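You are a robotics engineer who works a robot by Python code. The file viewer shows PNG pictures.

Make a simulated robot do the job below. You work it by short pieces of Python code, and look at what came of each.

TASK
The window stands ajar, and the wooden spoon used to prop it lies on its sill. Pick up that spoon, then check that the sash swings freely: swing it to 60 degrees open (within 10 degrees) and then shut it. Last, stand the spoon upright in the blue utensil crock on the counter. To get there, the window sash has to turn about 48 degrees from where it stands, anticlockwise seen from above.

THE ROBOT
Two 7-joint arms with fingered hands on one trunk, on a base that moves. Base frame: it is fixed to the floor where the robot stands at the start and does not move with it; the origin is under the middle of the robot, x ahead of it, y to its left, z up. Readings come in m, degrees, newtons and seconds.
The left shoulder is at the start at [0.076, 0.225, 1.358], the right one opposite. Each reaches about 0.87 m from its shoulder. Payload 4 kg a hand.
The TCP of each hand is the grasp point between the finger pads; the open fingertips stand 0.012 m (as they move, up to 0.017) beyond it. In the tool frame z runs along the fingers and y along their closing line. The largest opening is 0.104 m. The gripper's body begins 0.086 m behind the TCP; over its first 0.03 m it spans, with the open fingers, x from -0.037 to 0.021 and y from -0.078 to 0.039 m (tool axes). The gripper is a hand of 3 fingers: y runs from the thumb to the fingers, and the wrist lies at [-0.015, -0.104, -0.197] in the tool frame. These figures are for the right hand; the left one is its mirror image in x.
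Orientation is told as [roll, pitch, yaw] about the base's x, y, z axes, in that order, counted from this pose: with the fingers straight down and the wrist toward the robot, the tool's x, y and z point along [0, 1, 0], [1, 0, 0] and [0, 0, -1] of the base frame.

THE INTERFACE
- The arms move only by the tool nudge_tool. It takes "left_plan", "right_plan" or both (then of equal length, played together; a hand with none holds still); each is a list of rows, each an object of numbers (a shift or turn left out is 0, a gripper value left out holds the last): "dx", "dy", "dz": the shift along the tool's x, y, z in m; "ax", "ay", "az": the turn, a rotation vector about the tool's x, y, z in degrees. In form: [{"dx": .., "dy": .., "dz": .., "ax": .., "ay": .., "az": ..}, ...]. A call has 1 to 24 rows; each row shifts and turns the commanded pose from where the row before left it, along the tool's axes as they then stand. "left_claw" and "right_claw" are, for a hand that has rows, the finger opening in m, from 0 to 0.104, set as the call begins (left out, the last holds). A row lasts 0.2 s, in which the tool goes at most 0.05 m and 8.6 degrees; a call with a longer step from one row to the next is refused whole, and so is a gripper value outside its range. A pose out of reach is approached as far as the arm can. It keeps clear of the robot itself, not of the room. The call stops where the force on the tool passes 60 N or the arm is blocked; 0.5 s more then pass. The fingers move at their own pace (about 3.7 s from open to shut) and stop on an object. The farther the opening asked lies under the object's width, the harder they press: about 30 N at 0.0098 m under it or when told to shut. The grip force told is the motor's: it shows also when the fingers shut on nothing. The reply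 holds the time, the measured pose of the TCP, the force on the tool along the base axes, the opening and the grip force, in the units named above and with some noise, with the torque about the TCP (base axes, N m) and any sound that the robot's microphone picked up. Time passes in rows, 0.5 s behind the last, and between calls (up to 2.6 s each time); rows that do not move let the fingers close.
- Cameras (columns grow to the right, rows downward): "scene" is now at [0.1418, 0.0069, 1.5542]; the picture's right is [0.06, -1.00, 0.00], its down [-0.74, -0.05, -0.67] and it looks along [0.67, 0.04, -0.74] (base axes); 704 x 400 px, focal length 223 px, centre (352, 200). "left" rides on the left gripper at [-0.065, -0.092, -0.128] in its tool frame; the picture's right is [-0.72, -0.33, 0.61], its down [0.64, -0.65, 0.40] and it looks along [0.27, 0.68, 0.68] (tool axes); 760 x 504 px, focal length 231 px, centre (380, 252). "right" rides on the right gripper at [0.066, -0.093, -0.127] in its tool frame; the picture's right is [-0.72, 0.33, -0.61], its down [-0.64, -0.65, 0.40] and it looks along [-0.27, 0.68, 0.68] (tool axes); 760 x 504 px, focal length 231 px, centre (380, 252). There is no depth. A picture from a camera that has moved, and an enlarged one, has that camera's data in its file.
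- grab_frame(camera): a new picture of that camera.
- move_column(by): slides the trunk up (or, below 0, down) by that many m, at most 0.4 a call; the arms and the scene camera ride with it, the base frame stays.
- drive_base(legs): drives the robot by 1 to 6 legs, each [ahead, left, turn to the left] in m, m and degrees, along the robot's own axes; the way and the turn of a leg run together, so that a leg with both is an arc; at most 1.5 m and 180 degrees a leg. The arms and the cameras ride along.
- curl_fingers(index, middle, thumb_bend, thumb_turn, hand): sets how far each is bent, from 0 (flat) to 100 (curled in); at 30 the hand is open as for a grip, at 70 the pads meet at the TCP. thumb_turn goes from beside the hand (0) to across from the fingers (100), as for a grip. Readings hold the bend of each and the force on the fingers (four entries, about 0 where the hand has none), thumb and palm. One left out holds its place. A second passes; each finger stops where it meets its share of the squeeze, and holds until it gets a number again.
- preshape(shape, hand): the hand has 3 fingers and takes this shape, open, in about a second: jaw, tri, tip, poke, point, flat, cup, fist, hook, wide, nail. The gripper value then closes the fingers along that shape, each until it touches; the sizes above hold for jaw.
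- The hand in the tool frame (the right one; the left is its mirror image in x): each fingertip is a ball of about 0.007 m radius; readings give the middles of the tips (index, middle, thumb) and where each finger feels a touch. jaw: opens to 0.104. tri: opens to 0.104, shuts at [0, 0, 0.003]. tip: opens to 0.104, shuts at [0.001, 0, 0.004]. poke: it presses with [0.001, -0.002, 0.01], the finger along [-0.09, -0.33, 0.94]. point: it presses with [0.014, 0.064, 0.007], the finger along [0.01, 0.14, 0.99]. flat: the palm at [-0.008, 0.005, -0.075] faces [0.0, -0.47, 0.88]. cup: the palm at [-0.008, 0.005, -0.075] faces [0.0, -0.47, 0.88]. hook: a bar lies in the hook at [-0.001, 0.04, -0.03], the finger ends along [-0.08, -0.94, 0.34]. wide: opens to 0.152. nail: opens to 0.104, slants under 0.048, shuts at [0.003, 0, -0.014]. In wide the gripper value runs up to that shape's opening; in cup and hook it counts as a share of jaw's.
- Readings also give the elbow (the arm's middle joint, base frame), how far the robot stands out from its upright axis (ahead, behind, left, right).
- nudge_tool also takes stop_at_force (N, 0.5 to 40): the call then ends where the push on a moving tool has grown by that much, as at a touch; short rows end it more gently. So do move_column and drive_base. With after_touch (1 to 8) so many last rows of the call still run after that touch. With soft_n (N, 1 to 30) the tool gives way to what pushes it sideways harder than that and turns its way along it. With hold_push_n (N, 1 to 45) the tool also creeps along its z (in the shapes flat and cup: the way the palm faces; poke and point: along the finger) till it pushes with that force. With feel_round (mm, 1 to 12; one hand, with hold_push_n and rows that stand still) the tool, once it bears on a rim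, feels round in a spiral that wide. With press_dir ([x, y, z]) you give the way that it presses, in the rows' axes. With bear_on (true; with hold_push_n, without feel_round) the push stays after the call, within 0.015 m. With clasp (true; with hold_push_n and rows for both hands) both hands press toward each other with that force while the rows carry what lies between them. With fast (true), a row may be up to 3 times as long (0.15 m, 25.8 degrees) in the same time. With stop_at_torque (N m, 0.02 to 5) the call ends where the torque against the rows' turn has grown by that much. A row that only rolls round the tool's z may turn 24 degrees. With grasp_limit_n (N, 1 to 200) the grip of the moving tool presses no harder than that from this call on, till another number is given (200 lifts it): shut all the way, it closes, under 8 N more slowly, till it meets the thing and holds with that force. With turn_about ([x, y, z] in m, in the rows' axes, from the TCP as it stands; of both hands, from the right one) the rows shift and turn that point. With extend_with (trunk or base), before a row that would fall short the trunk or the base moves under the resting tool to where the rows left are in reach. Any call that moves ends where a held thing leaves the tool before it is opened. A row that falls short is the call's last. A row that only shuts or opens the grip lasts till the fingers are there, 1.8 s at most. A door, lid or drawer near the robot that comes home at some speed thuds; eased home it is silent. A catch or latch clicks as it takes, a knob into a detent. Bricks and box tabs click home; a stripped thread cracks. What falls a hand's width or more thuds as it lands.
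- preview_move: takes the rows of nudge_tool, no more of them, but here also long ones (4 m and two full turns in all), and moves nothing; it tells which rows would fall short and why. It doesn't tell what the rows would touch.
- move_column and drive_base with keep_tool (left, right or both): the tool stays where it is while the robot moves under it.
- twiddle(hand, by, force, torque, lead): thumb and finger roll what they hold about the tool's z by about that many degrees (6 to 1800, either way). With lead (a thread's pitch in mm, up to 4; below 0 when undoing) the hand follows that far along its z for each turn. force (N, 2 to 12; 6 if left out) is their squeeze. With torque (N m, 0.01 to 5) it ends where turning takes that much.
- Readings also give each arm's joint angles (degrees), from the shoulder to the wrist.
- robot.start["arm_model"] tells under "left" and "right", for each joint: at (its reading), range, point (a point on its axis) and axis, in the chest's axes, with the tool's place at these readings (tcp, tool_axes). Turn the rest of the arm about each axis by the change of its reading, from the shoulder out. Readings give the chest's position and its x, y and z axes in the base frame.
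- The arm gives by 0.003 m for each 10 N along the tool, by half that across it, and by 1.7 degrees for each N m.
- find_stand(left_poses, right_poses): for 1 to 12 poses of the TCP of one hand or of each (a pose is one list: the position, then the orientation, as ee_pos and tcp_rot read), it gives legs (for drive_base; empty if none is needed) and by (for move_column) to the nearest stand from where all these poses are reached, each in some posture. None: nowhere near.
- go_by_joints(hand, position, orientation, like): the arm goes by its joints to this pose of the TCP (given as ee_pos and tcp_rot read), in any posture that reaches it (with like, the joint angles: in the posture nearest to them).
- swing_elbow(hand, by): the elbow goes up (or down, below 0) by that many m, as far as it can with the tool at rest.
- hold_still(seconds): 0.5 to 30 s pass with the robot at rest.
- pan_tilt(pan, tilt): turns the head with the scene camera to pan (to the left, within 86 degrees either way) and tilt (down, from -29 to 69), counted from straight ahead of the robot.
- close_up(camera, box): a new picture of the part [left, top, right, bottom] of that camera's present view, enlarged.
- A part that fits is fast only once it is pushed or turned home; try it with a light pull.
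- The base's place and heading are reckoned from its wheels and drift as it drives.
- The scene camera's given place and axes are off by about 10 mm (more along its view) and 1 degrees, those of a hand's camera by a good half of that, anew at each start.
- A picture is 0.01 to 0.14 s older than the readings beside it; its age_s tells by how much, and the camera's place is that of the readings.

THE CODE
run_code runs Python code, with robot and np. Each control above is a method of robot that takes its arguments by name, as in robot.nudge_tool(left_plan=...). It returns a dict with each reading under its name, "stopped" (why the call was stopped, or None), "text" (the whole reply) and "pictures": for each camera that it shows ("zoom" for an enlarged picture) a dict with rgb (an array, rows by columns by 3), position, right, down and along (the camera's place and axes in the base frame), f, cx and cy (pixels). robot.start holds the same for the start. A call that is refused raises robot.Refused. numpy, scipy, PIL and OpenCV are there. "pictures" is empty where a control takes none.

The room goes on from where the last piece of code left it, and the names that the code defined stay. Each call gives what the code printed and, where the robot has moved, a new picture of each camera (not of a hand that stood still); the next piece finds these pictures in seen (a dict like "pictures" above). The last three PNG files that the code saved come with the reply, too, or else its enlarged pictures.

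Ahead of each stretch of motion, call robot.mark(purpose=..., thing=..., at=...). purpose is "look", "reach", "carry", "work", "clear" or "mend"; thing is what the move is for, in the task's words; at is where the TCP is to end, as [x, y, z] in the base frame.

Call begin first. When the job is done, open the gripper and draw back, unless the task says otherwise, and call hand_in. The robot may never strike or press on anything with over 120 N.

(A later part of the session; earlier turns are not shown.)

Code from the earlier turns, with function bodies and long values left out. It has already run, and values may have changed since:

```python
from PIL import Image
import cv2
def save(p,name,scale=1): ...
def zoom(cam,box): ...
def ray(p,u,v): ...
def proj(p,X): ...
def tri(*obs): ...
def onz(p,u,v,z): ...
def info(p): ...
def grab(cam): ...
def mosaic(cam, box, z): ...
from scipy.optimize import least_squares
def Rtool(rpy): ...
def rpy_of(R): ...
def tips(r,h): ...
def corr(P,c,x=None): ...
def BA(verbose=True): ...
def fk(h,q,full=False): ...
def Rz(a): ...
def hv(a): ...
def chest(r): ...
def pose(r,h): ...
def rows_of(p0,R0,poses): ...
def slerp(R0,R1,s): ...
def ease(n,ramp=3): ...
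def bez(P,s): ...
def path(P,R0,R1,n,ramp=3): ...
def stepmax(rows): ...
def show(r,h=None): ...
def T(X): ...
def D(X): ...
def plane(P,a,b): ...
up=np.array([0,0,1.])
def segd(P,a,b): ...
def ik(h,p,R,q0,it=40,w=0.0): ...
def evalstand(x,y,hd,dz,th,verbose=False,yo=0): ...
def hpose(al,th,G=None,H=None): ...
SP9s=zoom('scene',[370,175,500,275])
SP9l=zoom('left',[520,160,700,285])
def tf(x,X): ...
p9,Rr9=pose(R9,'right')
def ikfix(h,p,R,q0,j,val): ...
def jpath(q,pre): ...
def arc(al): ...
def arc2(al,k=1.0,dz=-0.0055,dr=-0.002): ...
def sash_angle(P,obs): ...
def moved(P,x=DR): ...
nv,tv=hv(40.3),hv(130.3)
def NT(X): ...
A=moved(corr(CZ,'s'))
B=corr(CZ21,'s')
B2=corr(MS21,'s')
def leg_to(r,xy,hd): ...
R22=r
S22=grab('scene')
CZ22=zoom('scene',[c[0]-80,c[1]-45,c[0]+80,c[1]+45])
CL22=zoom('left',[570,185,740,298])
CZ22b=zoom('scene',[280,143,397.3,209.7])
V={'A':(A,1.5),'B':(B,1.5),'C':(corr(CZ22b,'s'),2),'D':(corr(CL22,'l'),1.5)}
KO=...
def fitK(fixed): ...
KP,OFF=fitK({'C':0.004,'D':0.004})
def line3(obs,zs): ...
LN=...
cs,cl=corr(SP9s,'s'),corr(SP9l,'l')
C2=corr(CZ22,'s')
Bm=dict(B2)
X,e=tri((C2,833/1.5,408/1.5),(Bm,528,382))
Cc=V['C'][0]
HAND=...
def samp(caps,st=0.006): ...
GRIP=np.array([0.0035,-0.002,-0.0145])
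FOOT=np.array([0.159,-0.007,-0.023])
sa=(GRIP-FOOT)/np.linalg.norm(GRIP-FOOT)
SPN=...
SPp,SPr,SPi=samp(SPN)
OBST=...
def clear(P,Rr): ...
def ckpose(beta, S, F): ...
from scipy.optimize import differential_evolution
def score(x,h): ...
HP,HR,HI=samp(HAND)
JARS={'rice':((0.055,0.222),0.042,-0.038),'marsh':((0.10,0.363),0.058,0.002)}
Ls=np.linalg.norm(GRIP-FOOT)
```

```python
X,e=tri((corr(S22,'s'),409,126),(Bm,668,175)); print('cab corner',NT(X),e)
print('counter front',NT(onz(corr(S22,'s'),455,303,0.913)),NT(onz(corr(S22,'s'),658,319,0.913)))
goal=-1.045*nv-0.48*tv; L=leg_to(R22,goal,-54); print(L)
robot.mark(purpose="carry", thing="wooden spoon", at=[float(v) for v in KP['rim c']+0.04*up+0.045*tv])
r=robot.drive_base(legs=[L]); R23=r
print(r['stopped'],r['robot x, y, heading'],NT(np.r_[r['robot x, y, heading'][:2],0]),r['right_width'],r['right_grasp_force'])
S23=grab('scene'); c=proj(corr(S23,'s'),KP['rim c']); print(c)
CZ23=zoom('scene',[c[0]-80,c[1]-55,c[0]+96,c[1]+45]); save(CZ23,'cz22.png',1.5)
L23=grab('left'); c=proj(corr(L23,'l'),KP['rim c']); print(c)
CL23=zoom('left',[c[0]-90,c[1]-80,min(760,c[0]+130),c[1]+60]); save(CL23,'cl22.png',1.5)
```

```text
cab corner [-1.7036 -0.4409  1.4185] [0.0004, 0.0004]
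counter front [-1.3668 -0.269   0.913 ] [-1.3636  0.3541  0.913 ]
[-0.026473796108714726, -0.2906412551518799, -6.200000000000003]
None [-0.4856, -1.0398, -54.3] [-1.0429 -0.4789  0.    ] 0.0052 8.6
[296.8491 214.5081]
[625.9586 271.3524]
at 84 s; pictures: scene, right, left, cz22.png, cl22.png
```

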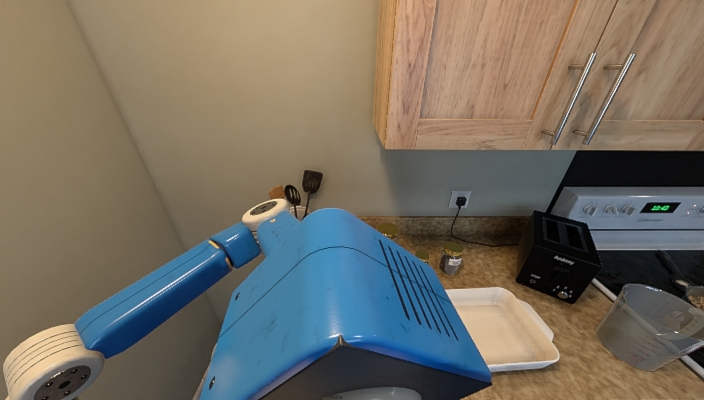

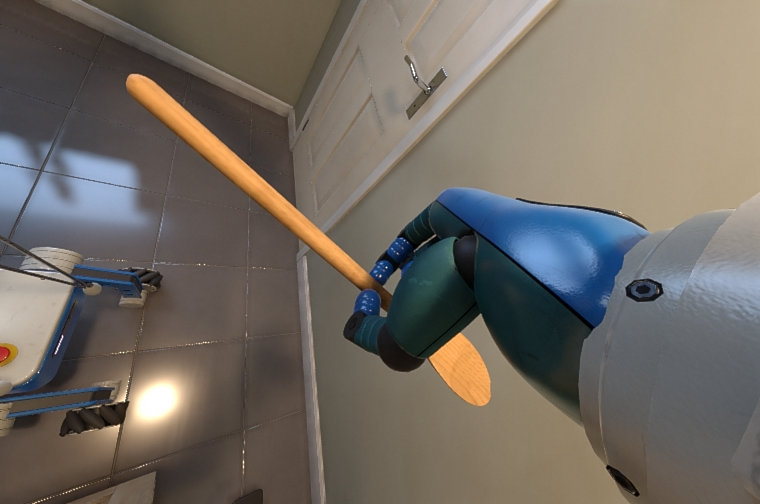

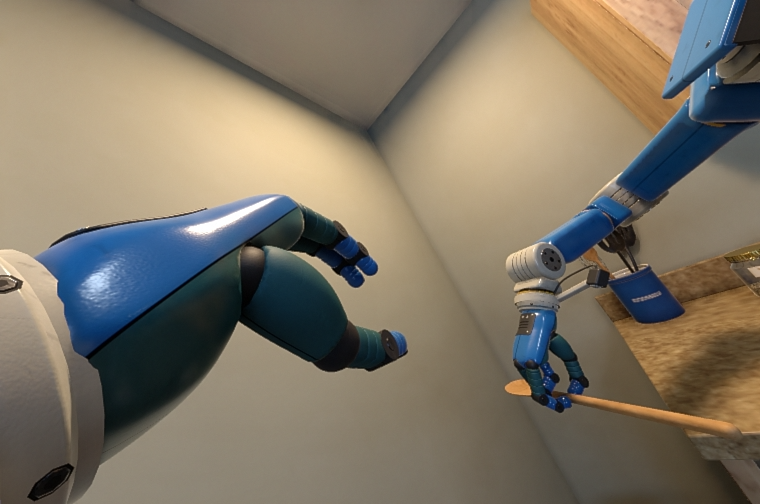

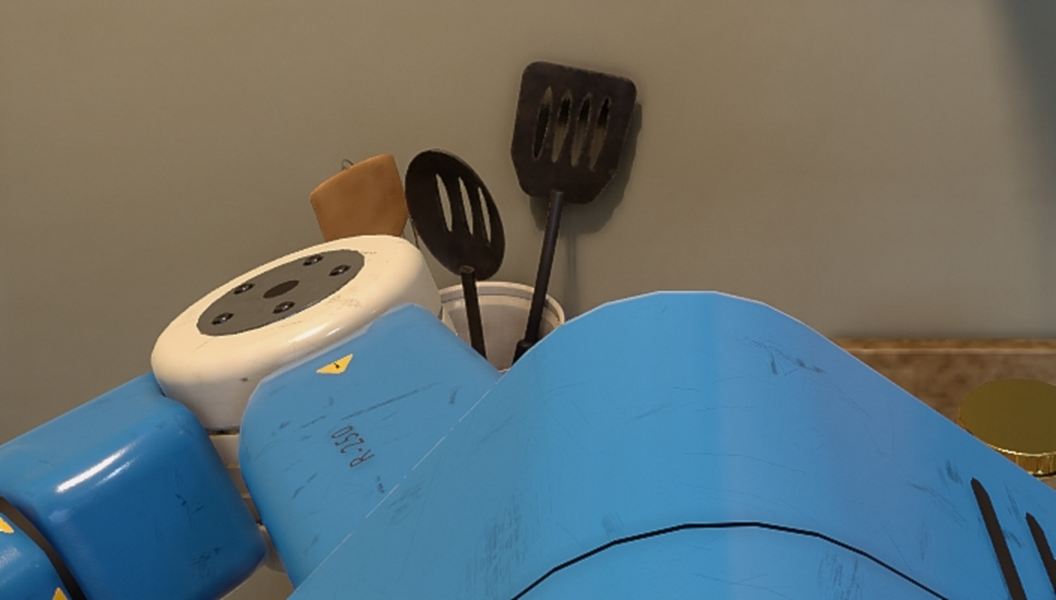

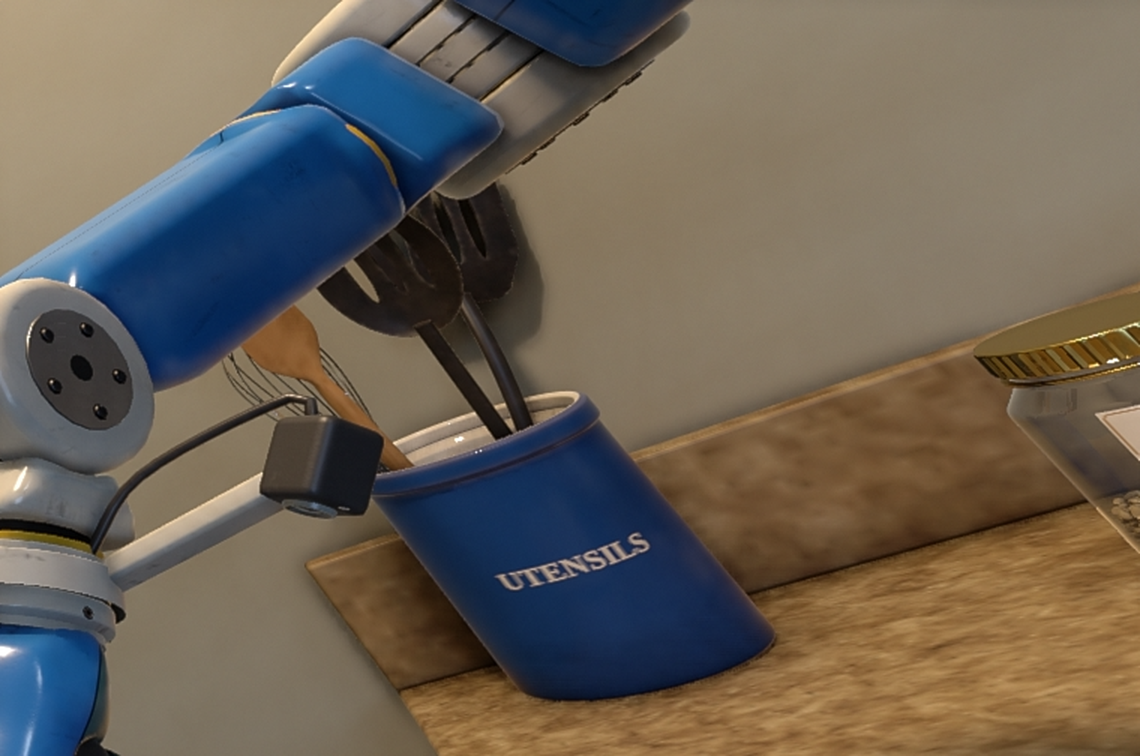

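```python
V['E']=(corr(CZ23,'s'),1.5); V['F']=(corr(CL23,'l'),1.5)
for n,u in {'spat TL':(309,195),'spat TR':(392,155),'spoon top':(432,150),'spoon neck':(467,270),'turner neck':(558,192),'turner TL':(528,64),'turner TR':(634,82),'rice lid':(1017,416)}.items(): KO[n]['E']=u
for n,u in {'splash top':(306,566),'splash bot':(400,690),'U':(495,575),'S':(638,543),'spat neck':(316,373),'spoon neck':(424,326)}.items(): KO[n]['F']=u
KP,OFF=fitK({'E':0.004,'F':0.004})
print(NT(KP['rim c']))
for n,X in KP.items(): print(n,NT(X-KP['rim c']))
LN['spoon']['E']=((467,270),(479,352)); LN['spoon']['F']=((424,326),(502,434)); LN['turner']['E']=((543,280),(530,335)); LN['turner']['F']=((499,365),(524,425))
for n,o in LN.items(): print(n,line3(o,[0.07,0,-0.15]))
# spoon in the hand now
p23,R23r=pose(R23,'right')
X,e=tri((corr(L23,'l'),733,431.5),(corr(seen['right'],'r'),137,85)); print('foot',R23r.T@(X-p23),e)
RN=np.c_[nv,tv,up]
def world(beta,S,F):
    p,R=ckpose(beta,S,np.array(F)); return KP['rim c']+RN@p, RN@R
pe,Re=world(20,[0.03,0.075,0.195],[0.01,0.045])
p0,R0=pose(R23,'right'); cp,cR=chest(R23)
ps=path([p0,p0+0.12*up-0.15*nv,pe+0.2*nv+0.02*up-0.02*tv,pe],R0,Re,22,ramp=4); rows=rows_of(p0,R0,ps); print(stepmax(rows))
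q=R23['right_joint angles']
for p,R in ps[1::2]+[world(13,[-0.02,0.047,0.035],[-0.004,0.012]),world(35,[0.005,0.047,0.07],[-0.004,0.02])]:
    q,e=ik('right',cR.T@(p-cp),cR.T@R,q); pts=fk('right',q,True)[2]@cR.T+cp
    pk,Rk=RN.T@(p-KP['rim c']),RN.T@R
    print(NT(p),np.round(q),round(e,4),'elb',NT(pts[3]),'foot',NT(p+R@FOOT),round(min(clear(pk+HP@Rk.T,HR).values()),3),round(min(clear(pk+SPp@Rk.T,SPr).values()),3))
print(robot.preview_move(right_plan=rows_of(p0,R0,ps+[world(13,[-0.02,0.047,0.035],[-0.004,0.012]),world(35,[0.005,0.047,0.07],[-0.004,0.02])]))['text'])
```

```text
99.30783747656952 {'A': array([ 0.011 , -0.0174, -0.0012]), 'B': array([ 0.0069, -0.0167, -0.0009]), 'C': array([-0.0056, -0.0004,  0.0002]), 'D': array([-0.0054, -0.0018, -0.003 ]), 'E': array([-0.0009,  0.0009,  0.0021]), 'F': array([ 0.0006,  0.0002, -0.0018])}
[-1.923  -0.7452  1.0764]
splash top [-0.0752 -0.116  -0.0626]
splash bot [-0.0686 -0.116  -0.161 ]
rim c [0. 0. 0.]
U [ 0.0434 -0.0372 -0.0771]
S [ 0.0427  0.0277 -0.0837]
spat TL [ 0.0648 -0.0697  0.1374]
spat TR [ 0.0247 -0.0305  0.1443]
spat neck [ 0.0346 -0.0455  0.0721]
spoon top [0.0661 0.0082 0.1684]
spoon neck [0.0516 0.0132 0.0785]
turner neck [-0.0606  0.0522  0.0737]
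turner TL [-0.0595  0.0419  0.1701]
turner TR [-0.0656  0.1098  0.1536]
rice lid [ 0.0519  0.2223 -0.0401]
spat [[ 0.0325 -0.0455  0.07  ]
 [ 0.0219 -0.0394  0.    ]
 [-0.0009 -0.0264 -0.15  ]]
spoon [[ 0.0514  0.013   0.07  ]
 [ 0.0407  0.0105  0.    ]
 [ 0.0177  0.0051 -0.15  ]]
turner [[-0.0484  0.0541  0.07  ]
 [-0.0391  0.0353 -0.    ]
 [-0.0194 -0.0051 -0.15  ]]
foot [ 0.1624 -0.0028 -0.0206] [0.0008, 0.0008]
(np.float64(0.049683177707784236), np.float64(5.964626082102139))
[-1.2278 -0.9592  1.0712] [ 45.  69. -55. 122.  66. -50.   8.] 0.0 elb [-1.5558 -0.6924  1.301 ] foot [-1.1295 -0.8326  1.0846] 0.496 0.589
[-1.274  -0.9495  1.1023] [ 45.  78. -53. 130.  60. -52.  13.] 0.0001 elb [-1.5752 -0.6617  1.3367] foot [-1.1698 -0.8276  1.0904] 0.479 0.533
[-1.3413 -0.9247  1.1399] [ 41.  94. -49. 139.  54. -50.  17.] 0.0 elb [-1.5914 -0.6     1.3976] foot [-1.2347 -0.8124  1.0968] 0.451 0.457
[-1.4169 -0.8894  1.1752] [-11. 146. -13. 143.   4. -23.  83.] 0.0054 elb [-1.4687 -0.5817  1.6113] foot [-1.3131 -0.7905  1.1023] 0.412 0.379
[-1.4981 -0.8475  1.2072] [  9. 146. -44. 143. -21. -21.  91.] 0.0275 elb [-1.4721 -0.5127  1.6135] foot [-1.4026 -0.7654  1.1073] 0.338 0.306
[-1.5824 -0.8029  1.2347] [ 53. 146. -90. 143. -26. -19.  66.] 0.0202 elb [-1.4895 -0.3916  1.5474] foot [-1.4999 -0.7402  1.1117] 0.263 0.247
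[-1.6672 -0.7596  1.2567] [ 40. 146. -97. 137. -65. -39.  97.] 0.0339 elb [-1.4842 -0.4129  1.5693] foot [-1.6022 -0.7179  1.1157] 0.182 0.185
[-1.7499 -0.7215  1.2722] [ 24. 145. -96. 125. -72. -59. 109.] 0.0001 elb [-1.4839 -0.4514  1.5895] foot [-1.7059 -0.7016  1.1188] 0.112 0.117
[-1.8279 -0.6924  1.28  ] [  28.  135. -104.  110.  -71.  -72.  109.] 0.0003 elb [-1.5239 -0.4601  1.5495] foot [-1.8077 -0.6943  1.1205] 0.058 0.04
[-1.8851 -0.6783  1.2801] [  30.  125. -110.   95.  -66.  -81.  110.] 0.0002 elb [-1.5563 -0.4784  1.5062] foot [-1.8853 -0.697   1.1204] 0.037 0.018
[-1.9051 -0.6756  1.2786] [  31.  120. -112.   89.  -63.  -84.  111.] 0.0 elb [-1.5675 -0.4888  1.487 ] foot [-1.913  -0.7002  1.1199] 0.029 0.036
[-1.9569 -0.7024  1.1154] [  28.   94. -117.   64.  -47.  -79.  126.] 0.0002 elb [-1.598  -0.553   1.3597] foot [-1.927  -0.7332  0.9604] 0.007 0.005
[-1.9284 -0.7069  1.153 ] [  21.   90. -120.   51.  -59.  -95.  130.] 0.0 elb [-1.5974 -0.5452  1.3368] foot [-1.927  -0.7252  0.9932] -0.024 0.009
right hand would fall short: row 10, 11, 12, 13, 14, 24 (row 10: joint 1, 4 at its end (1 is at the shoulder); short by 0.047 m and 6.0 degrees; another posture of the arm reaches the last pose; with extend_with the robot looks for a place from which the rows are in reach)
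right fingertips at the last pose, as now bent (base frame): [[-1.0, -1.777, 1.15], [-1.0, -1.729, 1.152], [-1.02, -1.77, 1.148]]
at 84 s; pictures: scene
```

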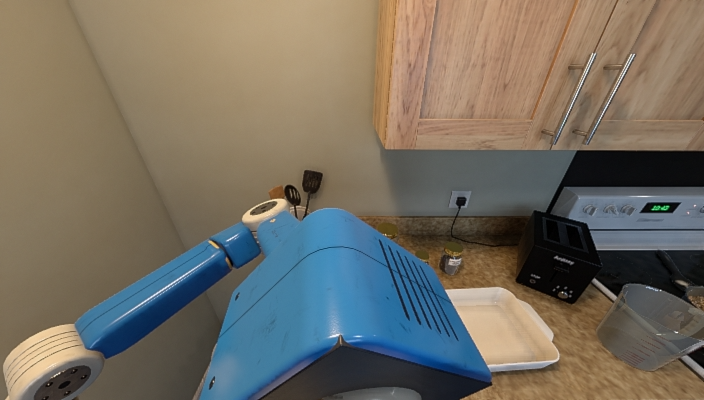

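```python
FOOT=np.array([0.160,-0.0035,-0.021]); sa=(GRIP-FOOT)/np.linalg.norm(GRIP-FOOT); Ls=np.linalg.norm(GRIP-FOOT)
def mkspoon():
    global SPp,SPr,SPi
    SPN=[(FOOT,GRIP+0.06*sa,.006)]+[(GRIP+d_*sa+[0,-w_,0],GRIP+d_*sa+[0,w_,0],.005) for d_,w_ in((0.07,.012),(0.085,.02),(0.103,.022),(0.12,.02),(0.138,.01))]
    SPp,SPr,SPi=samp(SPN)
mkspoon()
pe,Re=world(20,[0.03,0.075,0.195],[0.01,0.045])
fin=[world(13,[-0.02,0.047,0.035],[-0.004,0.012]),world(30,[0.005,0.047,0.07],[-0.004,0.02])]
W=np.array([-0.015,-0.104,-0.197]); sh=cp+cR@np.array([0.076,-0.225,0])
def polar(w): d=w-sh; return np.array([np.arctan2(d[1],d[0]),np.hypot(d[0],d[1]),d[2]])
def sweep(p0,R0,p1,R1,n,bulge=0.0,rp=1.0):
    a_,b_=polar(p0+R0@W),polar(p1+R1@W); b_[0]=a_[0]+(b_[0]-a_[0]+np.pi)%(2*np.pi)-np.pi; out=[]
    for s_ in ease(n,3):
        c=a_+(b_-a_)*s_; c[1]+=bulge*np.sin(np.pi*s_); R=slerp(R0,R1,s_**rp)
        out.append((sh+[c[1]*np.cos(c[0]),c[1]*np.sin(c[0]),c[2]]-R@W,R))
    return out
ps=sweep(p0,R0,pe,Re,24,bulge=-0.09); print(stepmax(rows_of(p0,R0,ps)))
q=R23['right_joint angles']
for i,(p,R) in enumerate(ps+fin):
    q,e=ik('right',cR.T@(p-cp),cR.T@R,q); pts=fk('right',q,True)[2]@cR.T+cp
    pk,Rk=RN.T@(p-KP['rim c']),RN.T@R
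    if i%2 or i>16: print(NT(p),np.round(q),round(e,4),'elb',NT(pts[3]),'foot',NT(p+R@FOOT),round(min(clear(pk+HP@Rk.T,HR).values()),3),round(min(clear(pk+SPp@Rk.T,SPr).values()),3))
print(robot.preview_move(right_plan=rows_of(p0,R0,ps[1::2]+fin))['text'])
```

```text
(np.float64(0.04535749171488551), np.float64(5.076079997660388))
[-1.2444 -0.9618  1.0567] [ 43.  71. -56. 121.  67. -47.   5.] 0.0 elb [-1.56   -0.6835  1.3   ] foot [-1.1425 -0.8369  1.0667] 0.48 0.574
[-1.3177 -0.9617  1.0543] [ 39.  80. -55. 123.  60. -44.   5.] 0.0 elb [-1.5804 -0.6436  1.3272] foot [-1.2106 -0.8419  1.0387] 0.433 0.503
[-1.3909 -0.9569  1.0582] [ 33.  89. -53. 125.  50. -39.   8.] 0.0 elb [-1.5924 -0.6036  1.3585] foot [-1.282  -0.8455  1.0158] 0.387 0.432
[-1.4606 -0.9487  1.0685] [ 25.  97. -50. 126.  36. -34.  16.] 0.0 elb [-1.5955 -0.5693  1.3917] foot [-1.354  -0.8484  1.0005] 0.346 0.363
[-1.528  -0.9376  1.0848] [ 16. 105. -47. 126.  15. -30.  32.] 0.0 elb [-1.5911 -0.5443  1.4273] foot [-1.4275 -0.8509  0.993 ] 0.308 0.298
[-1.5943 -0.9226  1.1066] [  8. 113. -47. 124. -11. -30.  56.] 0.0 elb [-1.5805 -0.5324  1.4644] foot [-1.5037 -0.8514  0.9935] 0.264 0.235
[-1.6603 -0.9016  1.133 ] [  6. 118. -53. 121. -33. -36.  76.] 0.0001 elb [-1.5695 -0.5271  1.4917] foot [-1.5829 -0.8476  1.0021] 0.196 0.176
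[-1.7254 -0.8719  1.1633] [  5. 122. -60. 116. -47. -45.  88.] 0.0001 elb [-1.5618 -0.5232  1.5073] foot [-1.6643 -0.8359  1.0182] 0.125 0.12
[-1.788  -0.8304  1.1962] [  3. 124. -67. 110. -55. -56.  97.] 0.0 elb [-1.5581 -0.5211  1.5139] foot [-1.7456 -0.813   1.0415] 0.059 0.071
[-1.8174 -0.8045  1.2134] [  2. 124. -70. 106. -58. -63. 101.] 0.0 elb [-1.5581 -0.5202  1.5139] foot [-1.7851 -0.7963  1.0555] 0.035 0.042
[-1.8449 -0.7749  1.2309] [  1. 124. -74. 102. -59. -69. 104.] 0.0 elb [-1.5592 -0.5193  1.5117] foot [-1.8231 -0.7758  1.071 ] 0.008 0.021
[-1.8699 -0.7414  1.2485] [ -0. 123. -78.  98. -59. -76. 108.] 0.0 elb [-1.5615 -0.518   1.5072] foot [-1.8589 -0.7513  1.0878] -0.007 -0.007
[-1.8899 -0.708   1.2644] [ -1. 122. -82.  94. -58. -82. 111.] 0.0 elb [-1.5645 -0.5165  1.5011] foot [-1.8888 -0.7257  1.1039] 0.01 0.002
[-1.901  -0.6854  1.2743] [ -2. 121. -84.  91. -57. -86. 113.] 0.0 elb [-1.5668 -0.5153  1.4963] foot [-1.9062 -0.7079  1.1145] 0.022 0.027
[-1.9052 -0.6758  1.2783] [ -2. 120. -85.  90. -56. -87. 114.] 0.0 elb [-1.5678 -0.5148  1.4941] foot [-1.913  -0.7002  1.119 ] 0.029 0.036
[-1.9569 -0.7026  1.1152] [  1.  96. -80.  65. -57. -72. 120.] 0.0001 elb [-1.5977 -0.5165  1.3609] foot [-1.927  -0.7332  0.9596] 0.004 0.005
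[-1.9292 -0.7061  1.1527] [ -1.  96. -83.  60. -70. -85. 122.] 0.0 elb [-1.5973 -0.5101  1.3602] foot [-1.927  -0.7252  0.9924] -0.02 0.009
every row is in reach
right fingertips at the last pose, as now bent (base frame): [[-1.0, -1.777, 1.15], [-0.996, -1.73, 1.153], [-1.02, -1.769, 1.148]]
at 84 s; pictures: scene
```

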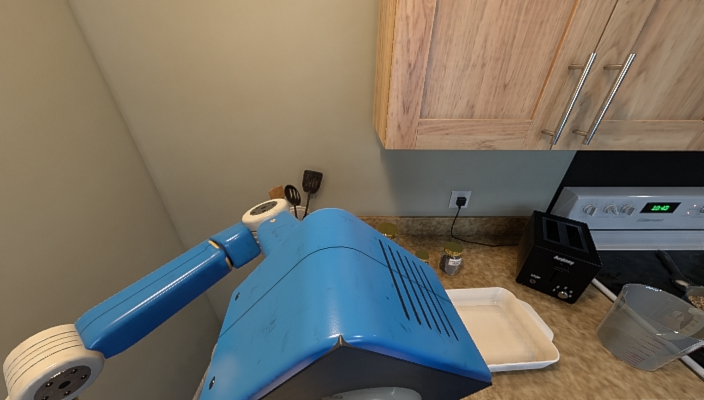

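```python
JARS['rice']=((0.053,0.222),0.042,-0.039)
for nm,(p,R) in (('pre',(pe,Re)),('fin',fin[0])):
    q=np.array([1,96,-80,65,-57,-72,120.])
    print(nm)
    for seed in ([-40,75,30,65,-100,-72,120],[0,60,0,65,-130,-72,100],[30,70,-60,65,-100,-72,120],[60,80,-120,65,-100,-72,120],[0,60,0,65,50,72,-80],[20,85,-80,65,-80,-72,120]):
        q,e=ik('right',cR.T@(p-cp),cR.T@R,seed); pts=fk('right',q,True)[2]@cR.T+cp; print(np.round(q),round(e,4),NT(pts[3]))
for h in (0.03,0.05,0.07,0.08,0.09,0.11,0.13,0.15):
  for br in ((-5,25),(25,45)):
    def f(x):
        a_,b_=score(x,h); lean=np.degrees(np.arcsin(np.linalg.norm(x[1:3]-x[3:5])/Ls))
        return -min(min(a_.values()),min(b_.values())+0.005)+0.002*max(0,lean-20)
    s=differential_evolution(f,[br,(-0.03,0.06),(0.02,0.09),(-0.03,0.04),(-0.01,0.045)],seed=1,maxiter=40,popsize=10,tol=1e-3,polish=False)
    a_,b_=score(s.x,h); print(h,s.x,{k:round(float(v),3) for k,v in a_.items() if v<0.04},{k:round(float(v),3) for k,v in b_.items() if v<0.03})
```

```text
pre
[ -65.   64.   41.   88. -110.  -36.  105.] 0.0 [-1.5251 -0.3188  1.3402]
[ -65.   64.   41.   88. -110.  -36.  105.] 0.0 [-1.5251 -0.3188  1.3403]
[-14. 121. -76.  90. -54. -89. 115.] 0.0002 [-1.568  -0.5246  1.4942]
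[  54.  124. -128.   89.  -70.  -77.  109.] 0.0 [-1.5616 -0.4611  1.4836]
[-65.  64.  41.  88.  70.  36. -75.] 0.0 [-1.5251 -0.3188  1.3403]
[  2. 120. -89.  90. -58. -87. 113.] 0.0 [-1.5676 -0.5108  1.4939]
fin
[ -38.   72.    4.   63. -100.  -43.  113.] 0.0 [-1.5651 -0.4085  1.2833]
[ -37.   68.   10.   63. -107.  -40.  115.] 0.0001 [-1.5577 -0.4019  1.2676]
[-11.  95. -64.  65. -61. -69. 119.] 0.0 [-1.5965 -0.5006  1.3569]
[  32.   94. -123.   65.  -47.  -79.  126.] 0.0002 [-1.5977 -0.5585  1.3639]
[-37.  68.  10.  63.  73.  40. -65.] 0.0001 [-1.5577 -0.4018  1.2677]
[  3.  96. -83.  65. -56. -72. 121.] 0.0 [-1.5978 -0.5189  1.3613]
0.03 [12.4903 -0.0214  0.0473 -0.0009 -0.0019] {'slot': 0.011, 'turner': 0.012, 'whisk': 0.04, 'rice': 0.011, 'crock': 0.017} {'slot': 0.008, 'turner': 0.006, 'spat': 0.015, 'whisk': 0.011, 'crock': 0.005}
0.03 [25.0154  0.022   0.0502  0.0399  0.0083] {'slot': 0.003, 'rice': 0.003, 'marsh': 0.034, 'crock': 0.018} {'slot': -0.001, 'crock': -0.002}
0.05 [13.5522 -0.0108  0.0569 -0.0024  0.0042] {'slot': 0.012, 'turner': 0.026, 'rice': 0.011, 'crock': 0.036} {'slot': 0.012, 'turner': 0.008, 'spat': 0.023, 'whisk': 0.018, 'crock': 0.006}
0.05 [34.6788 -0.0191  0.0337 -0.0004  0.0449] {'slot': 0.007, 'turner': 0.007, 'whisk': 0.036, 'rice': 0.008, 'crock': 0.04} {'slot': 0.03, 'turner': 0.003, 'crock': 0.002}
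0.07 [12.3313 -0.0068  0.0657  0.0084  0.0145] {'slot': 0.01, 'turner': 0.034, 'rice': 0.01} {'slot': 0.005, 'turner': 0.021, 'crock': 0.005}
0.07 [35.5742 -0.0185  0.0424  0.0054  0.0369] {'slot': 0.011, 'turner': 0.011, 'spat': 0.039, 'rice': 0.012} {'slot': 0.021, 'turner': 0.006, 'crock': 0.006}
0.08 [12.5952 -0.0118  0.0674  0.0106  0.0187] {'slot': 0.011, 'turner': 0.03, 'rice': 0.011} {'slot': 0.006, 'turner': 0.019, 'crock': 0.006}
0.08 [34.1393 -0.0184  0.0456  0.002   0.0317] {'slot': 0.012, 'turner': 0.012, 'spat': 0.039, 'rice': 0.013} {'slot': 0.02, 'turner': 0.007, 'crock': 0.008}
0.09 [24.0279 -0.0211  0.0581  0.0109  0.0232] {'slot': 0.015, 'turner': 0.016, 'rice': 0.015} {'slot': 0.009, 'turner': 0.009, 'crock': 0.009, 'wall': 0.03}
0.09 [27.3825 -0.0181  0.0553  0.0117  0.0247] {'slot': 0.015, 'turner': 0.016, 'rice': 0.015} {'slot': 0.01, 'turner': 0.01, 'crock': 0.01}
0.11 [22.7153 -0.0181  0.0668  0.005   0.0186] {'slot': 0.02, 'turner': 0.02, 'rice': 0.02} {'slot': 0.016, 'turner': 0.021, 'crock': 0.015}
0.11 [25.0159 -0.0171  0.0661  0.0062  0.0193] {'slot': 0.02, 'turner': 0.02, 'rice': 0.02} {'slot': 0.015, 'turner': 0.022, 'crock': 0.015}
0.13 [20.4547 -0.0162  0.0726 -0.0003  0.0215] {'slot': 0.023, 'turner': 0.023, 'rice': 0.036} {'slot': 0.028, 'turner': 0.025, 'crock': 0.018}
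0.13 [25.2183 -0.0138  0.0734 -0.0007  0.0215] {'slot': 0.023, 'turner': 0.023, 'rice': 0.031} {'slot': 0.029, 'turner': 0.025, 'crock': 0.018}
0.15 [17.1751 -0.0139  0.0762 -0.0007  0.0242] {'slot': 0.027, 'turner': 0.027} {'turner': 0.029, 'crock': 0.022}
0.15 [25.3092 -0.0096  0.0773  0.0007  0.0247] {'slot': 0.027, 'turner': 0.027} {'crock': 0.022}
at 84 s; pictures: none, as the robot has not moved
```

```python
pe,Re=world(14,[0.0,0.085,0.188],[0.002,0.048])
def sweep2(p0,R0,p1,R1,n):
    a_,b_=polar(p0+R0@W),polar(p1+R1@W); b_[0]=a_[0]+(b_[0]-a_[0]+np.pi)%(2*np.pi)-np.pi
    def at(s_):
        u=1-(1-s_)**2.2
        hd=a_[0]+(b_[0]-a_[0])*u-np.radians(4)*np.sin(np.pi*s_**2); rr=a_[1]+(b_[1]-a_[1])*s_**2.5-0.045*np.sin(np.pi*s_); z=a_[2]+(b_[2]-a_[2])*u+0.02*np.sin(np.pi*u)
        R=slerp(R0,R1,u); return sh+[rr*np.cos(hd),rr*np.sin(hd),z]-R@W,R
    g=np.linspace(0,1,201); P=np.array([at(s_)[0] for s_ in g]); Lc=np.r_[0,np.cumsum(np.linalg.norm(np.diff(P,axis=0),axis=1))]
    return [at(np.interp(s_*Lc[-1],Lc,g)) for s_ in ease(n,3.5)]
def cabd(X):
    x=NT(X); d=np.maximum([x[0]+1.70,-0.44-x[1],1.415-x[2]],0); return np.linalg.norm(d)
def check(ps,r,step=1):
    cp,cR=chest(r); q=r['right_joint angles']
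    for i,(p,R) in enumerate(ps):
        q,e=ik('right',cR.T@(p-cp),cR.T@R,q); pts=fk('right',q,True)[2]@cR.T+cp
        pk,Rk=RN.T@(p-KP['rim c']),RN.T@R
        if i%step==0: print(NT(p),np.round(q),'elb',np.round(NT(pts[3]),2),'cab',round(min(cabd(pts[3]+(pts[5]-pts[3])*s_) for s_ in np.linspace(0,1,11)),3),'foot',np.round(NT(p+R@FOOT),3),round(min(clear(pk+HP@Rk.T,HR).values()),3),round(min(clear(pk+SPp@Rk.T,SPr).values()),3))
ps=sweep2(p0,R0,pe,Re,24); rows=rows_of(p0,R0,ps); print(stepmax(rows)); check(ps,R23)
print(robot.preview_move(right_plan=rows)['text'])
print(robot.preview_move(right_plan=rows_of(p0,R0,ps[1:]+[fin[0]]))['text'])
```

```text
(np.float64(0.04199526293504425), np.float64(5.945451847584757))
[-1.2207 -0.9616  1.0594] [ 45.  68. -56. 120.  69. -48.   6.] elb [-1.55 -0.7   1.29] cab 0.321 foot [-1.121 -0.836  1.078] 0.496 0.597
[-1.2409 -0.9649  1.0595] [ 44.  70. -56. 120.  68. -48.   5.] elb [-1.56 -0.69  1.3 ] cab 0.308 foot [-1.139 -0.841  1.071] 0.483 0.578
[-1.273  -0.9692  1.0603] [ 43.  74. -55. 121.  66. -47.   5.] elb [-1.57 -0.67  1.31] cab 0.287 foot [-1.167 -0.847  1.062] 0.462 0.548
[-1.3148 -0.9725  1.0628] [ 41.  79. -54. 121.  63. -45.   4.] elb [-1.58 -0.65  1.33] cab 0.259 foot [-1.205 -0.854  1.051] 0.436 0.508
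[-1.3565 -0.9733  1.0669] [ 38.  84. -53. 122.  60. -42.   5.] elb [-1.59 -0.63  1.34] cab 0.233 foot [-1.244 -0.86   1.042] 0.409 0.467
[-1.3981 -0.9715  1.0725] [ 35.  89. -53. 123.  55. -39.   6.] elb [-1.59 -0.61  1.36] cab 0.207 foot [-1.284 -0.864  1.034] 0.383 0.426
[-1.4392 -0.967   1.0797] [ 32.  94. -51. 123.  50. -36.   9.] elb [-1.59 -0.59  1.38] cab 0.184 foot [-1.325 -0.866  1.027] 0.358 0.385
[-1.4796 -0.9596  1.0884] [ 28.  99. -50. 124.  42. -33.  14.] elb [-1.59 -0.57  1.41] cab 0.166 foot [-1.366 -0.866  1.023] 0.334 0.344
[-1.5191 -0.9494  1.0986] [ 23. 105. -49. 124.  31. -29.  24.] elb [-1.59 -0.55  1.43] cab 0.155 foot [-1.407 -0.864  1.02 ] 0.311 0.304
[-1.5572 -0.9361  1.1101] [ 17. 110. -48. 125.  16. -27.  38.] elb [-1.58 -0.54  1.46] cab 0.151 foot [-1.448 -0.86   1.019] 0.291 0.264
[-1.5937 -0.9198  1.123 ] [ 15. 116. -51. 125.  -2. -28.  56.] elb [-1.57 -0.53  1.48] cab 0.154 foot [-1.489 -0.853  1.019] 0.262 0.225
[-1.6282 -0.9005  1.137 ] [ 15. 120. -57. 125. -18. -31.  70.] elb [-1.56 -0.52  1.5 ] cab 0.157 foot [-1.529 -0.845  1.022] 0.225 0.19
[-1.6605 -0.8783  1.152 ] [ 16. 124. -63. 125. -30. -36.  80.] elb [-1.56 -0.51  1.52] cab 0.161 foot [-1.569 -0.833  1.027] 0.19 0.158
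[-1.6903 -0.8532  1.1678] [ 17. 127. -69. 125. -39. -42.  88.] elb [-1.55 -0.51  1.53] cab 0.165 foot [-1.607 -0.819  1.034] 0.158 0.133
[-1.7176 -0.8257  1.1839] [ 16. 129. -74. 125. -45. -49.  93.] elb [-1.54 -0.5   1.54] cab 0.17 foot [-1.643 -0.803  1.042] 0.131 0.117
[-1.7426 -0.7961  1.2   ] [ 15. 131. -79. 124. -50. -57.  97.] elb [-1.54 -0.5   1.54] cab 0.171 foot [-1.678 -0.785  1.053] 0.11 0.103
[-1.7658 -0.7649  1.2159] [ 14. 132. -84. 122. -53. -64. 100.] elb [-1.53 -0.5   1.55] cab 0.164 foot [-1.712 -0.764  1.064] 0.087 0.088
[-1.7883 -0.7328  1.231 ] [ 14. 132. -88. 119. -55. -71. 103.] elb [-1.53 -0.49  1.55] cab 0.15 foot [-1.744 -0.742  1.076] 0.067 0.071
[-1.812  -0.7011  1.245 ] [ 13. 131. -92. 116. -56. -77. 107.] elb [-1.54 -0.49  1.54] cab 0.134 foot [-1.778 -0.719  1.088] 0.055 0.053
[-1.8403 -0.6727  1.2572] [ 12. 129. -96. 110. -57. -82. 111.] elb [-1.54 -0.49  1.54] cab 0.116 foot [-1.815 -0.698  1.1  ] 0.048 0.037
[-1.8771 -0.6554  1.2658] [ 12. 126. -98. 102. -56. -83. 115.] elb [-1.55 -0.5   1.52] cab 0.098 foot [-1.859 -0.686  1.108] 0.047 0.029
[-1.9091 -0.6559  1.2689] [ 13. 123. -98.  94. -55. -81. 119.] elb [-1.56 -0.5   1.51] cab 0.09 foot [-1.893 -0.688  1.112] 0.039 0.029
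[-1.9287 -0.6614  1.2695] [ 13. 121. -97.  89. -55. -78. 121.] elb [-1.57 -0.5   1.5 ] cab 0.09 foot [-1.913 -0.694  1.112] 0.039 0.03
[-1.9366 -0.6645  1.2695] [ 13. 120. -97.  87. -55. -77. 121.] elb [-1.57 -0.5   1.49] cab 0.089 foot [-1.921 -0.697  1.112] 0.04 0.03
every row is in reach
right fingertips at the last pose, as now bent (base frame): [[-1.03, -1.754, 1.269], [-1.014, -1.709, 1.275], [-1.046, -1.741, 1.265]]
every row is in reach
right fingertips at the last pose, as now bent (base frame): [[-1.021, -1.796, 1.116], [-1.005, -1.752, 1.126], [-1.037, -1.783, 1.112]]
at 84 s; pictures: scene
```

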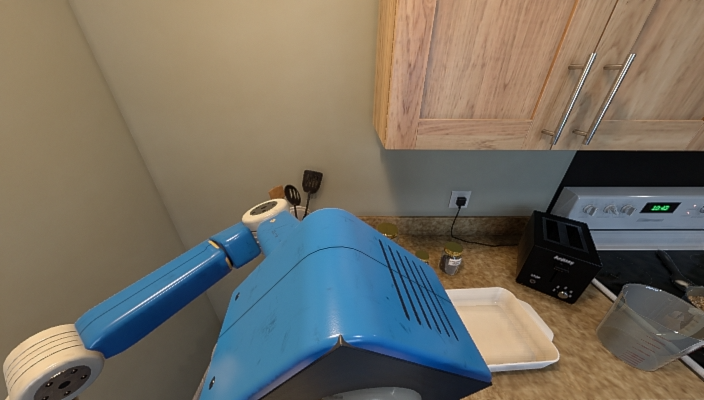

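```python
robot.mark(purpose="carry", thing="wooden spoon", at=[float(v) for v in fin[0][0]])
r=robot.nudge_tool(right_plan=rows); R24=r; show(r,'right'); print(pe,rpy_of(Re)); CMDR=ps[-1]
CZ24=zoom('scene',[240,110,400,230]); save(CZ24,'cz22.png',1.5)
CL24=zoom('left',[500,130,760,330]); save(CL24,'cl22.png',2)
MR24=mosaic('right',[0,0,570,504],2); save(MR24,'mr24.png')
```

```text
stopped: None t 90.1
  right_ee_pos [-1.0451, -1.7599, 1.2736]
  right_tcp_rot [-94.7, -13.7, -35.7]
  right_ft_force [0.0, -1.0, -1.1]
  right_moment [0.01, 0.02, -0.03]
  right_width 0.0053
  right_grasp_force 8.6
  right_shape nail
  right_bend [75.0, 100.0, 50.0, 100.0]
  right_finger forces [8.5, 0.0, 0.0, 0.0, 8.7, 0.0]
  right_fingertips [[0.0046, 0.0081, -0.0145], [-0.0095, -0.0036, -0.059], [0.0033, -0.0123, -0.0148]]
  right_touch [[0.0046, 0.0027, -0.0144], None, [0.0024, -0.0075, -0.015]]
  right_joint angles [15.8, 120.7, -98.8, 86.9, -56.2, -76.6, 121.4]
  right_elbow [-0.8701, -1.3887, 1.4936]
  right joints allow a turn about the tool's z of [80.0, -100.0]
  trunk travel left (down, up) [-0.775, 0.165]
  robot x, y, heading [-0.4852, -1.0395, -54.3]
  stands out [0.506, 0.348, 0.608, 0.878]
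  chest position [-0.4854, -1.0429, 1.3597]
  chest axes [[0.5884, -0.8086, -0.0012], [0.8086, 0.5884, 0.001], [-0.0001, -0.0016, 1.0]]
  head pan, tilt [-85.9, 30.0]
[-1.0472 -1.7593  1.2695] [-94.9549 -13.9921 -35.6512]
at 90 s; pictures: scene, right, cz22.png, cl22.png, mr24.png
```

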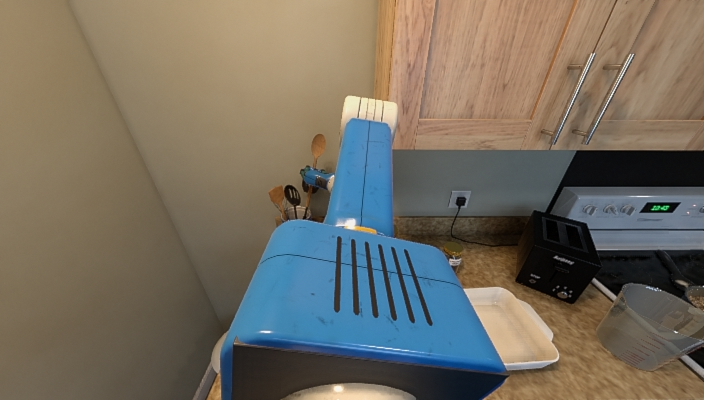

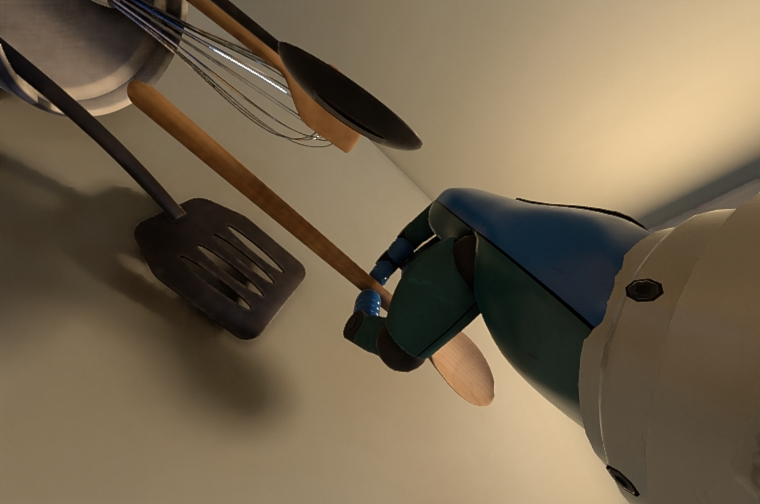

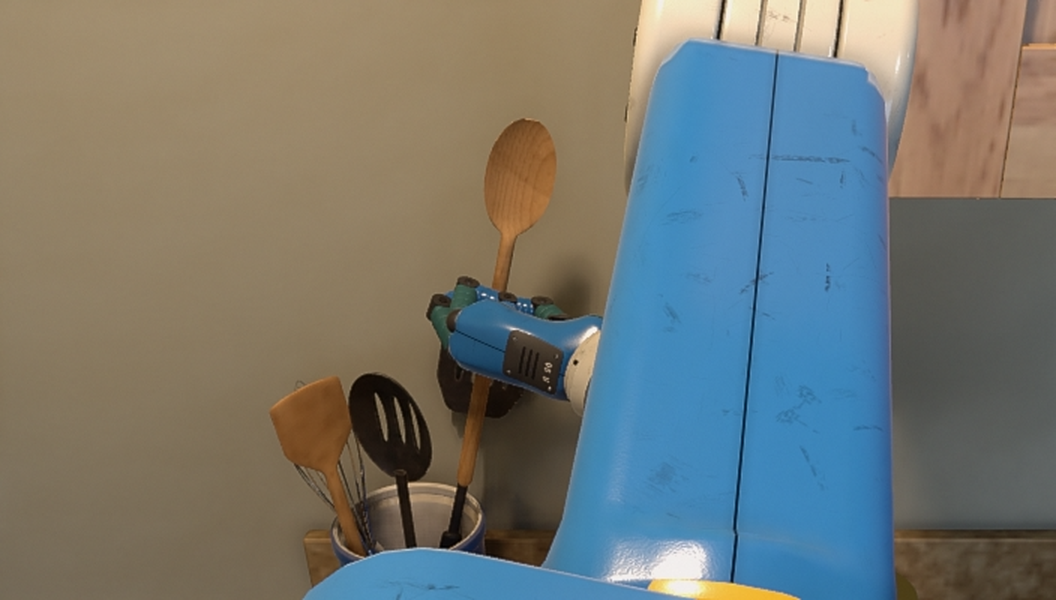

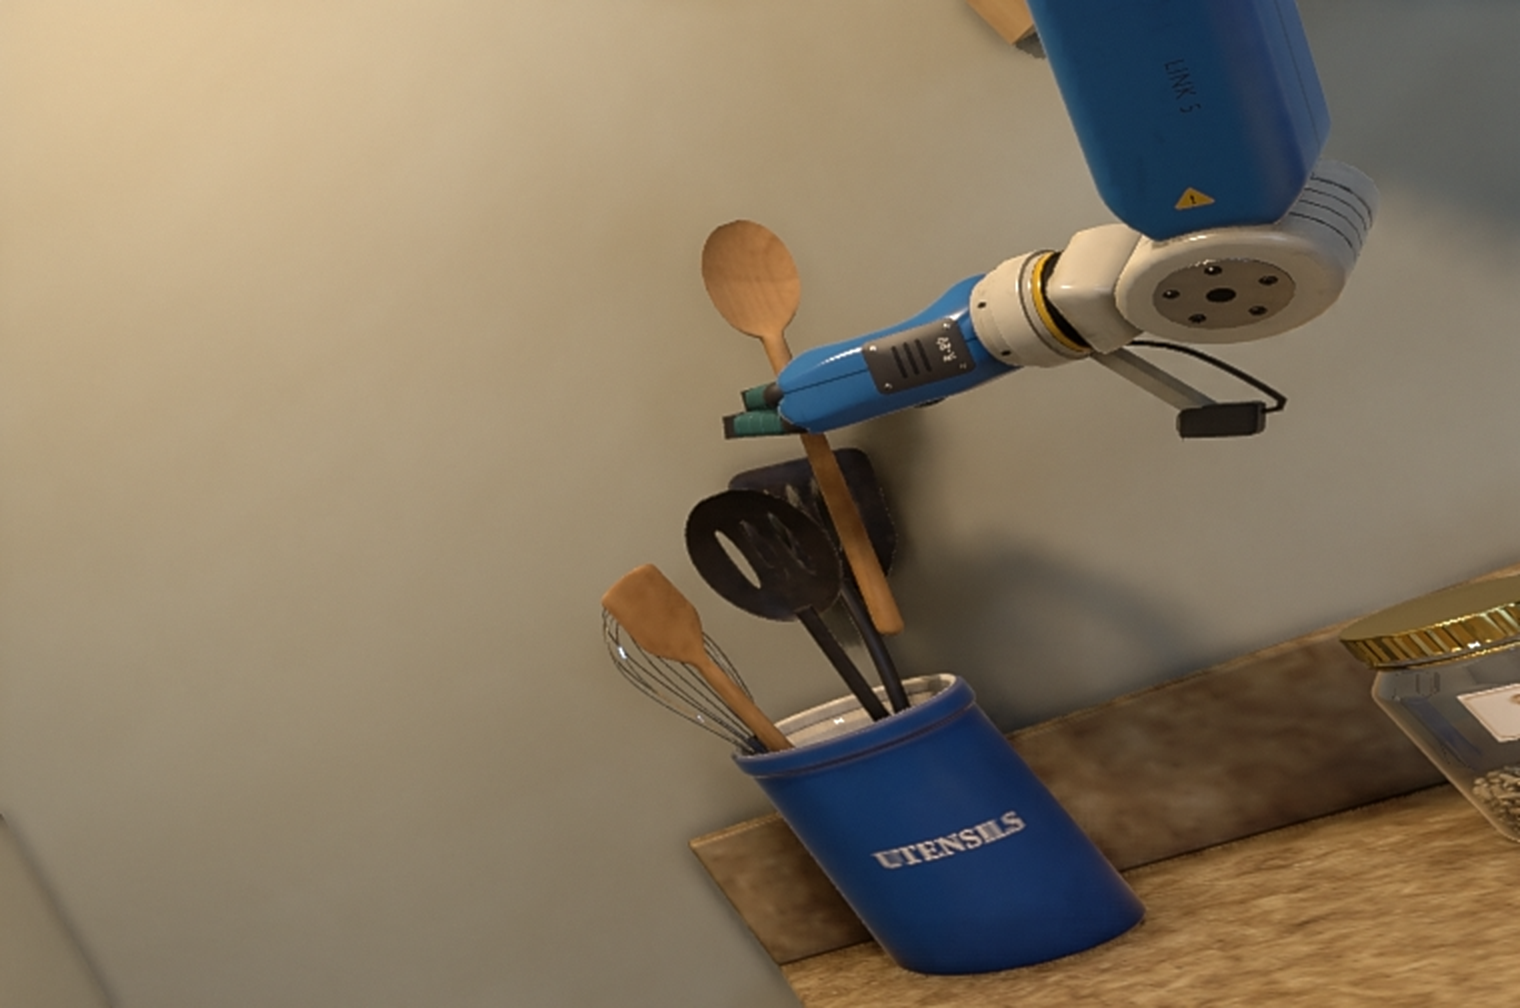

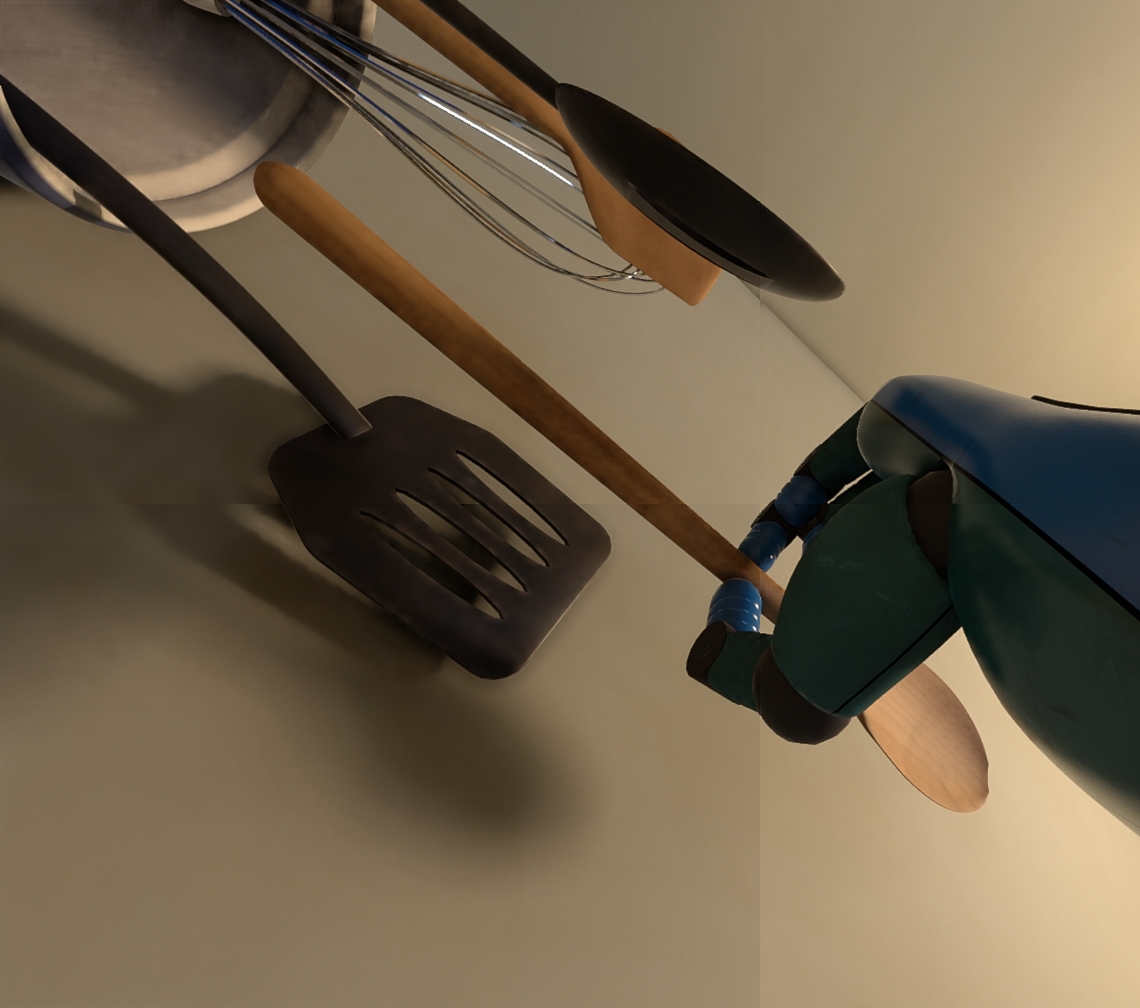

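```python
V['G']=(corr(CZ24,'s'),1.5); V['H']=(corr(CL24,'l'),2); V['I']=(corr(MR24,'r'),1)
for n,u in {'spat TL':(270,411),'spat TR':(339,376),'spat neck':(330,471),'spoon top':(372,374),'spoon neck':(401,473),'rim c':(409,527),'splash top':(305,532)}.items(): KO[n]['G']=u
for n,u in {'splash top':(690,843),'splash bot':(781,966),'U':(872,854),'S':(1012,823),'spat neck':(700,657),'spoon neck':(805,610),'rim c':(848,716),'spat TL':(602,600),'spat TR':(650,564),'turner TL':(731,479),'turner TR':(862,451)}.items(): KO[n]['H']=u
for n,u in {'spoon neck':(560,95),'spoon top':(844,291),'turner neck':(358,432),'turner TL':(610,545),'turner TR':(494,678),'spat TR':(696,305),'spat neck':(565,135)}.items(): KO[n]['I']=u
KO['foot']=dict(G=(465,479),H=(890,621),I=(278,186)); KO['btip']=dict(G=(529,119),H=(732,221),I=(982,805)); KO['bneck']=dict(G=(509,237),H=(771,338))
KP,OFF=fitK({'G':0.004,'H':0.004,'I':0.002})
p24,R24r=pose(R24,'right')
print(NT(KP['rim c']))
for n,X in KP.items(): print(n,NT(X-KP['rim c']))
for n in ('foot','bneck','btip'): print(n,R24r.T@(KP[n]-p24))
LN['spoon']['I']=((445,8),(555,92)); LN['turner']['I']=((30,120),(200,270)); LN['spat']['I']=((400,3),(560,128))
LN['whisk']=dict(C=((548,300),(600,490)),H=((680,670),(755,748)),I=((228,5),(635,272)))
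for n,o in LN.items(): print(n,line3(o,[0.07,0,-0.15]))
def overlay(v,name):
    P,k=V[v]; im=cv2.resize(P['rgb'],None,fx=k,fy=k).copy()
    def circ(X,r_,col):
        X=X+OFF[v]; z=(X-P['position'])@P['along']
        if z>0.05: cv2.circle(im,tuple(int(a_) for a_ in proj(P,X)*k),int(r_*P['f']*k/z),col,1)
    for caps in OBST.values():
        for X,r_ in zip(*samp(caps,0.015)[:2]): circ(KP['rim c']+RN@X,r_,(0,255,0))
    for a_ in range(0,360,10):
        circ(KP['rim c']+0.055*hv(a_),0.0005,(255,0,0)); circ(KP['rim c']+RN@np.r_[JARS['rice'][0],JARS['rice'][2]]+0.042*hv(a_),0.0005,(255,0,0))
    if v!='I':
        for X,r_ in zip(*samp(HAND,0.02)[:2]): circ(p24+R24r@X,r_,(255,255,0))
    Image.fromarray(im).save(name)
overlay('G','o1.png');overlay('H','o2.png');overlay('I','o3.png')
```

```text
122.53146584046407 {'A': array([ 0.016 , -0.0145,  0.0018]), 'B': array([ 0.011 , -0.0151,  0.0021]), 'C': array([-0.0014, -0.0003,  0.0033]), 'D': array([-0.0018, -0.0037, -0.0015]), 'E': array([0.0034, 0.0023, 0.0064]), 'F': array([ 0.0059, -0.0002,  0.0004]), 'G': array([-0.0003, -0.0039,  0.0016]), 'H': array([ 0.0018, -0.0016, -0.0002]), 'I': array([-0.0007,  0.0018, -0.0004])}
[-1.9189 -0.741   1.0755]
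splash top [-0.0809 -0.1166 -0.0631]
splash bot [-0.0716 -0.1164 -0.1609]
rim c [0. 0. 0.]
U [ 0.0398 -0.038  -0.0771]
S [ 0.0393  0.0267 -0.0837]
spat TL [ 0.0594 -0.071   0.1361]
spat TR [ 0.0179 -0.0325  0.1428]
spat neck [ 0.0287 -0.0465  0.0708]
spoon top [0.0712 0.0091 0.1708]
spoon neck [0.0498 0.0125 0.0774]
turner neck [-0.0586  0.0518  0.0759]
turner TL [-0.0637  0.0406  0.1687]
turner TR [-0.0747  0.1072  0.1498]
rice lid [ 0.0482  0.2205 -0.0403]
foot [0.0006 0.0495 0.0451]
btip [-0.005   0.1236  0.3266]
bneck [-0.0045  0.0987  0.2434]
foot [ 0.1541 -0.0084 -0.0231]
bneck [-0.0501 -0.009  -0.0132]
btip [-0.1368 -0.0129 -0.0117]
spat [[ 0.0293 -0.0463  0.07  ]
 [ 0.0216 -0.0395  0.    ]
 [ 0.0053 -0.0249 -0.15  ]]
spoon [[ 0.0495  0.0122  0.07  ]
 [ 0.0379  0.0096  0.    ]
 [ 0.0131  0.004  -0.15  ]]
turner [[-0.0475  0.0531  0.07  ]
 [-0.0384  0.0343 -0.    ]
 [-0.019  -0.0062 -0.15  ]]
whisk [[-0.0061 -0.058   0.07  ]
 [-0.0146 -0.0485  0.    ]
 [-0.0329 -0.0282 -0.15  ]]
at 90 s; pictures: o1.png, o2.png, o3.png
```

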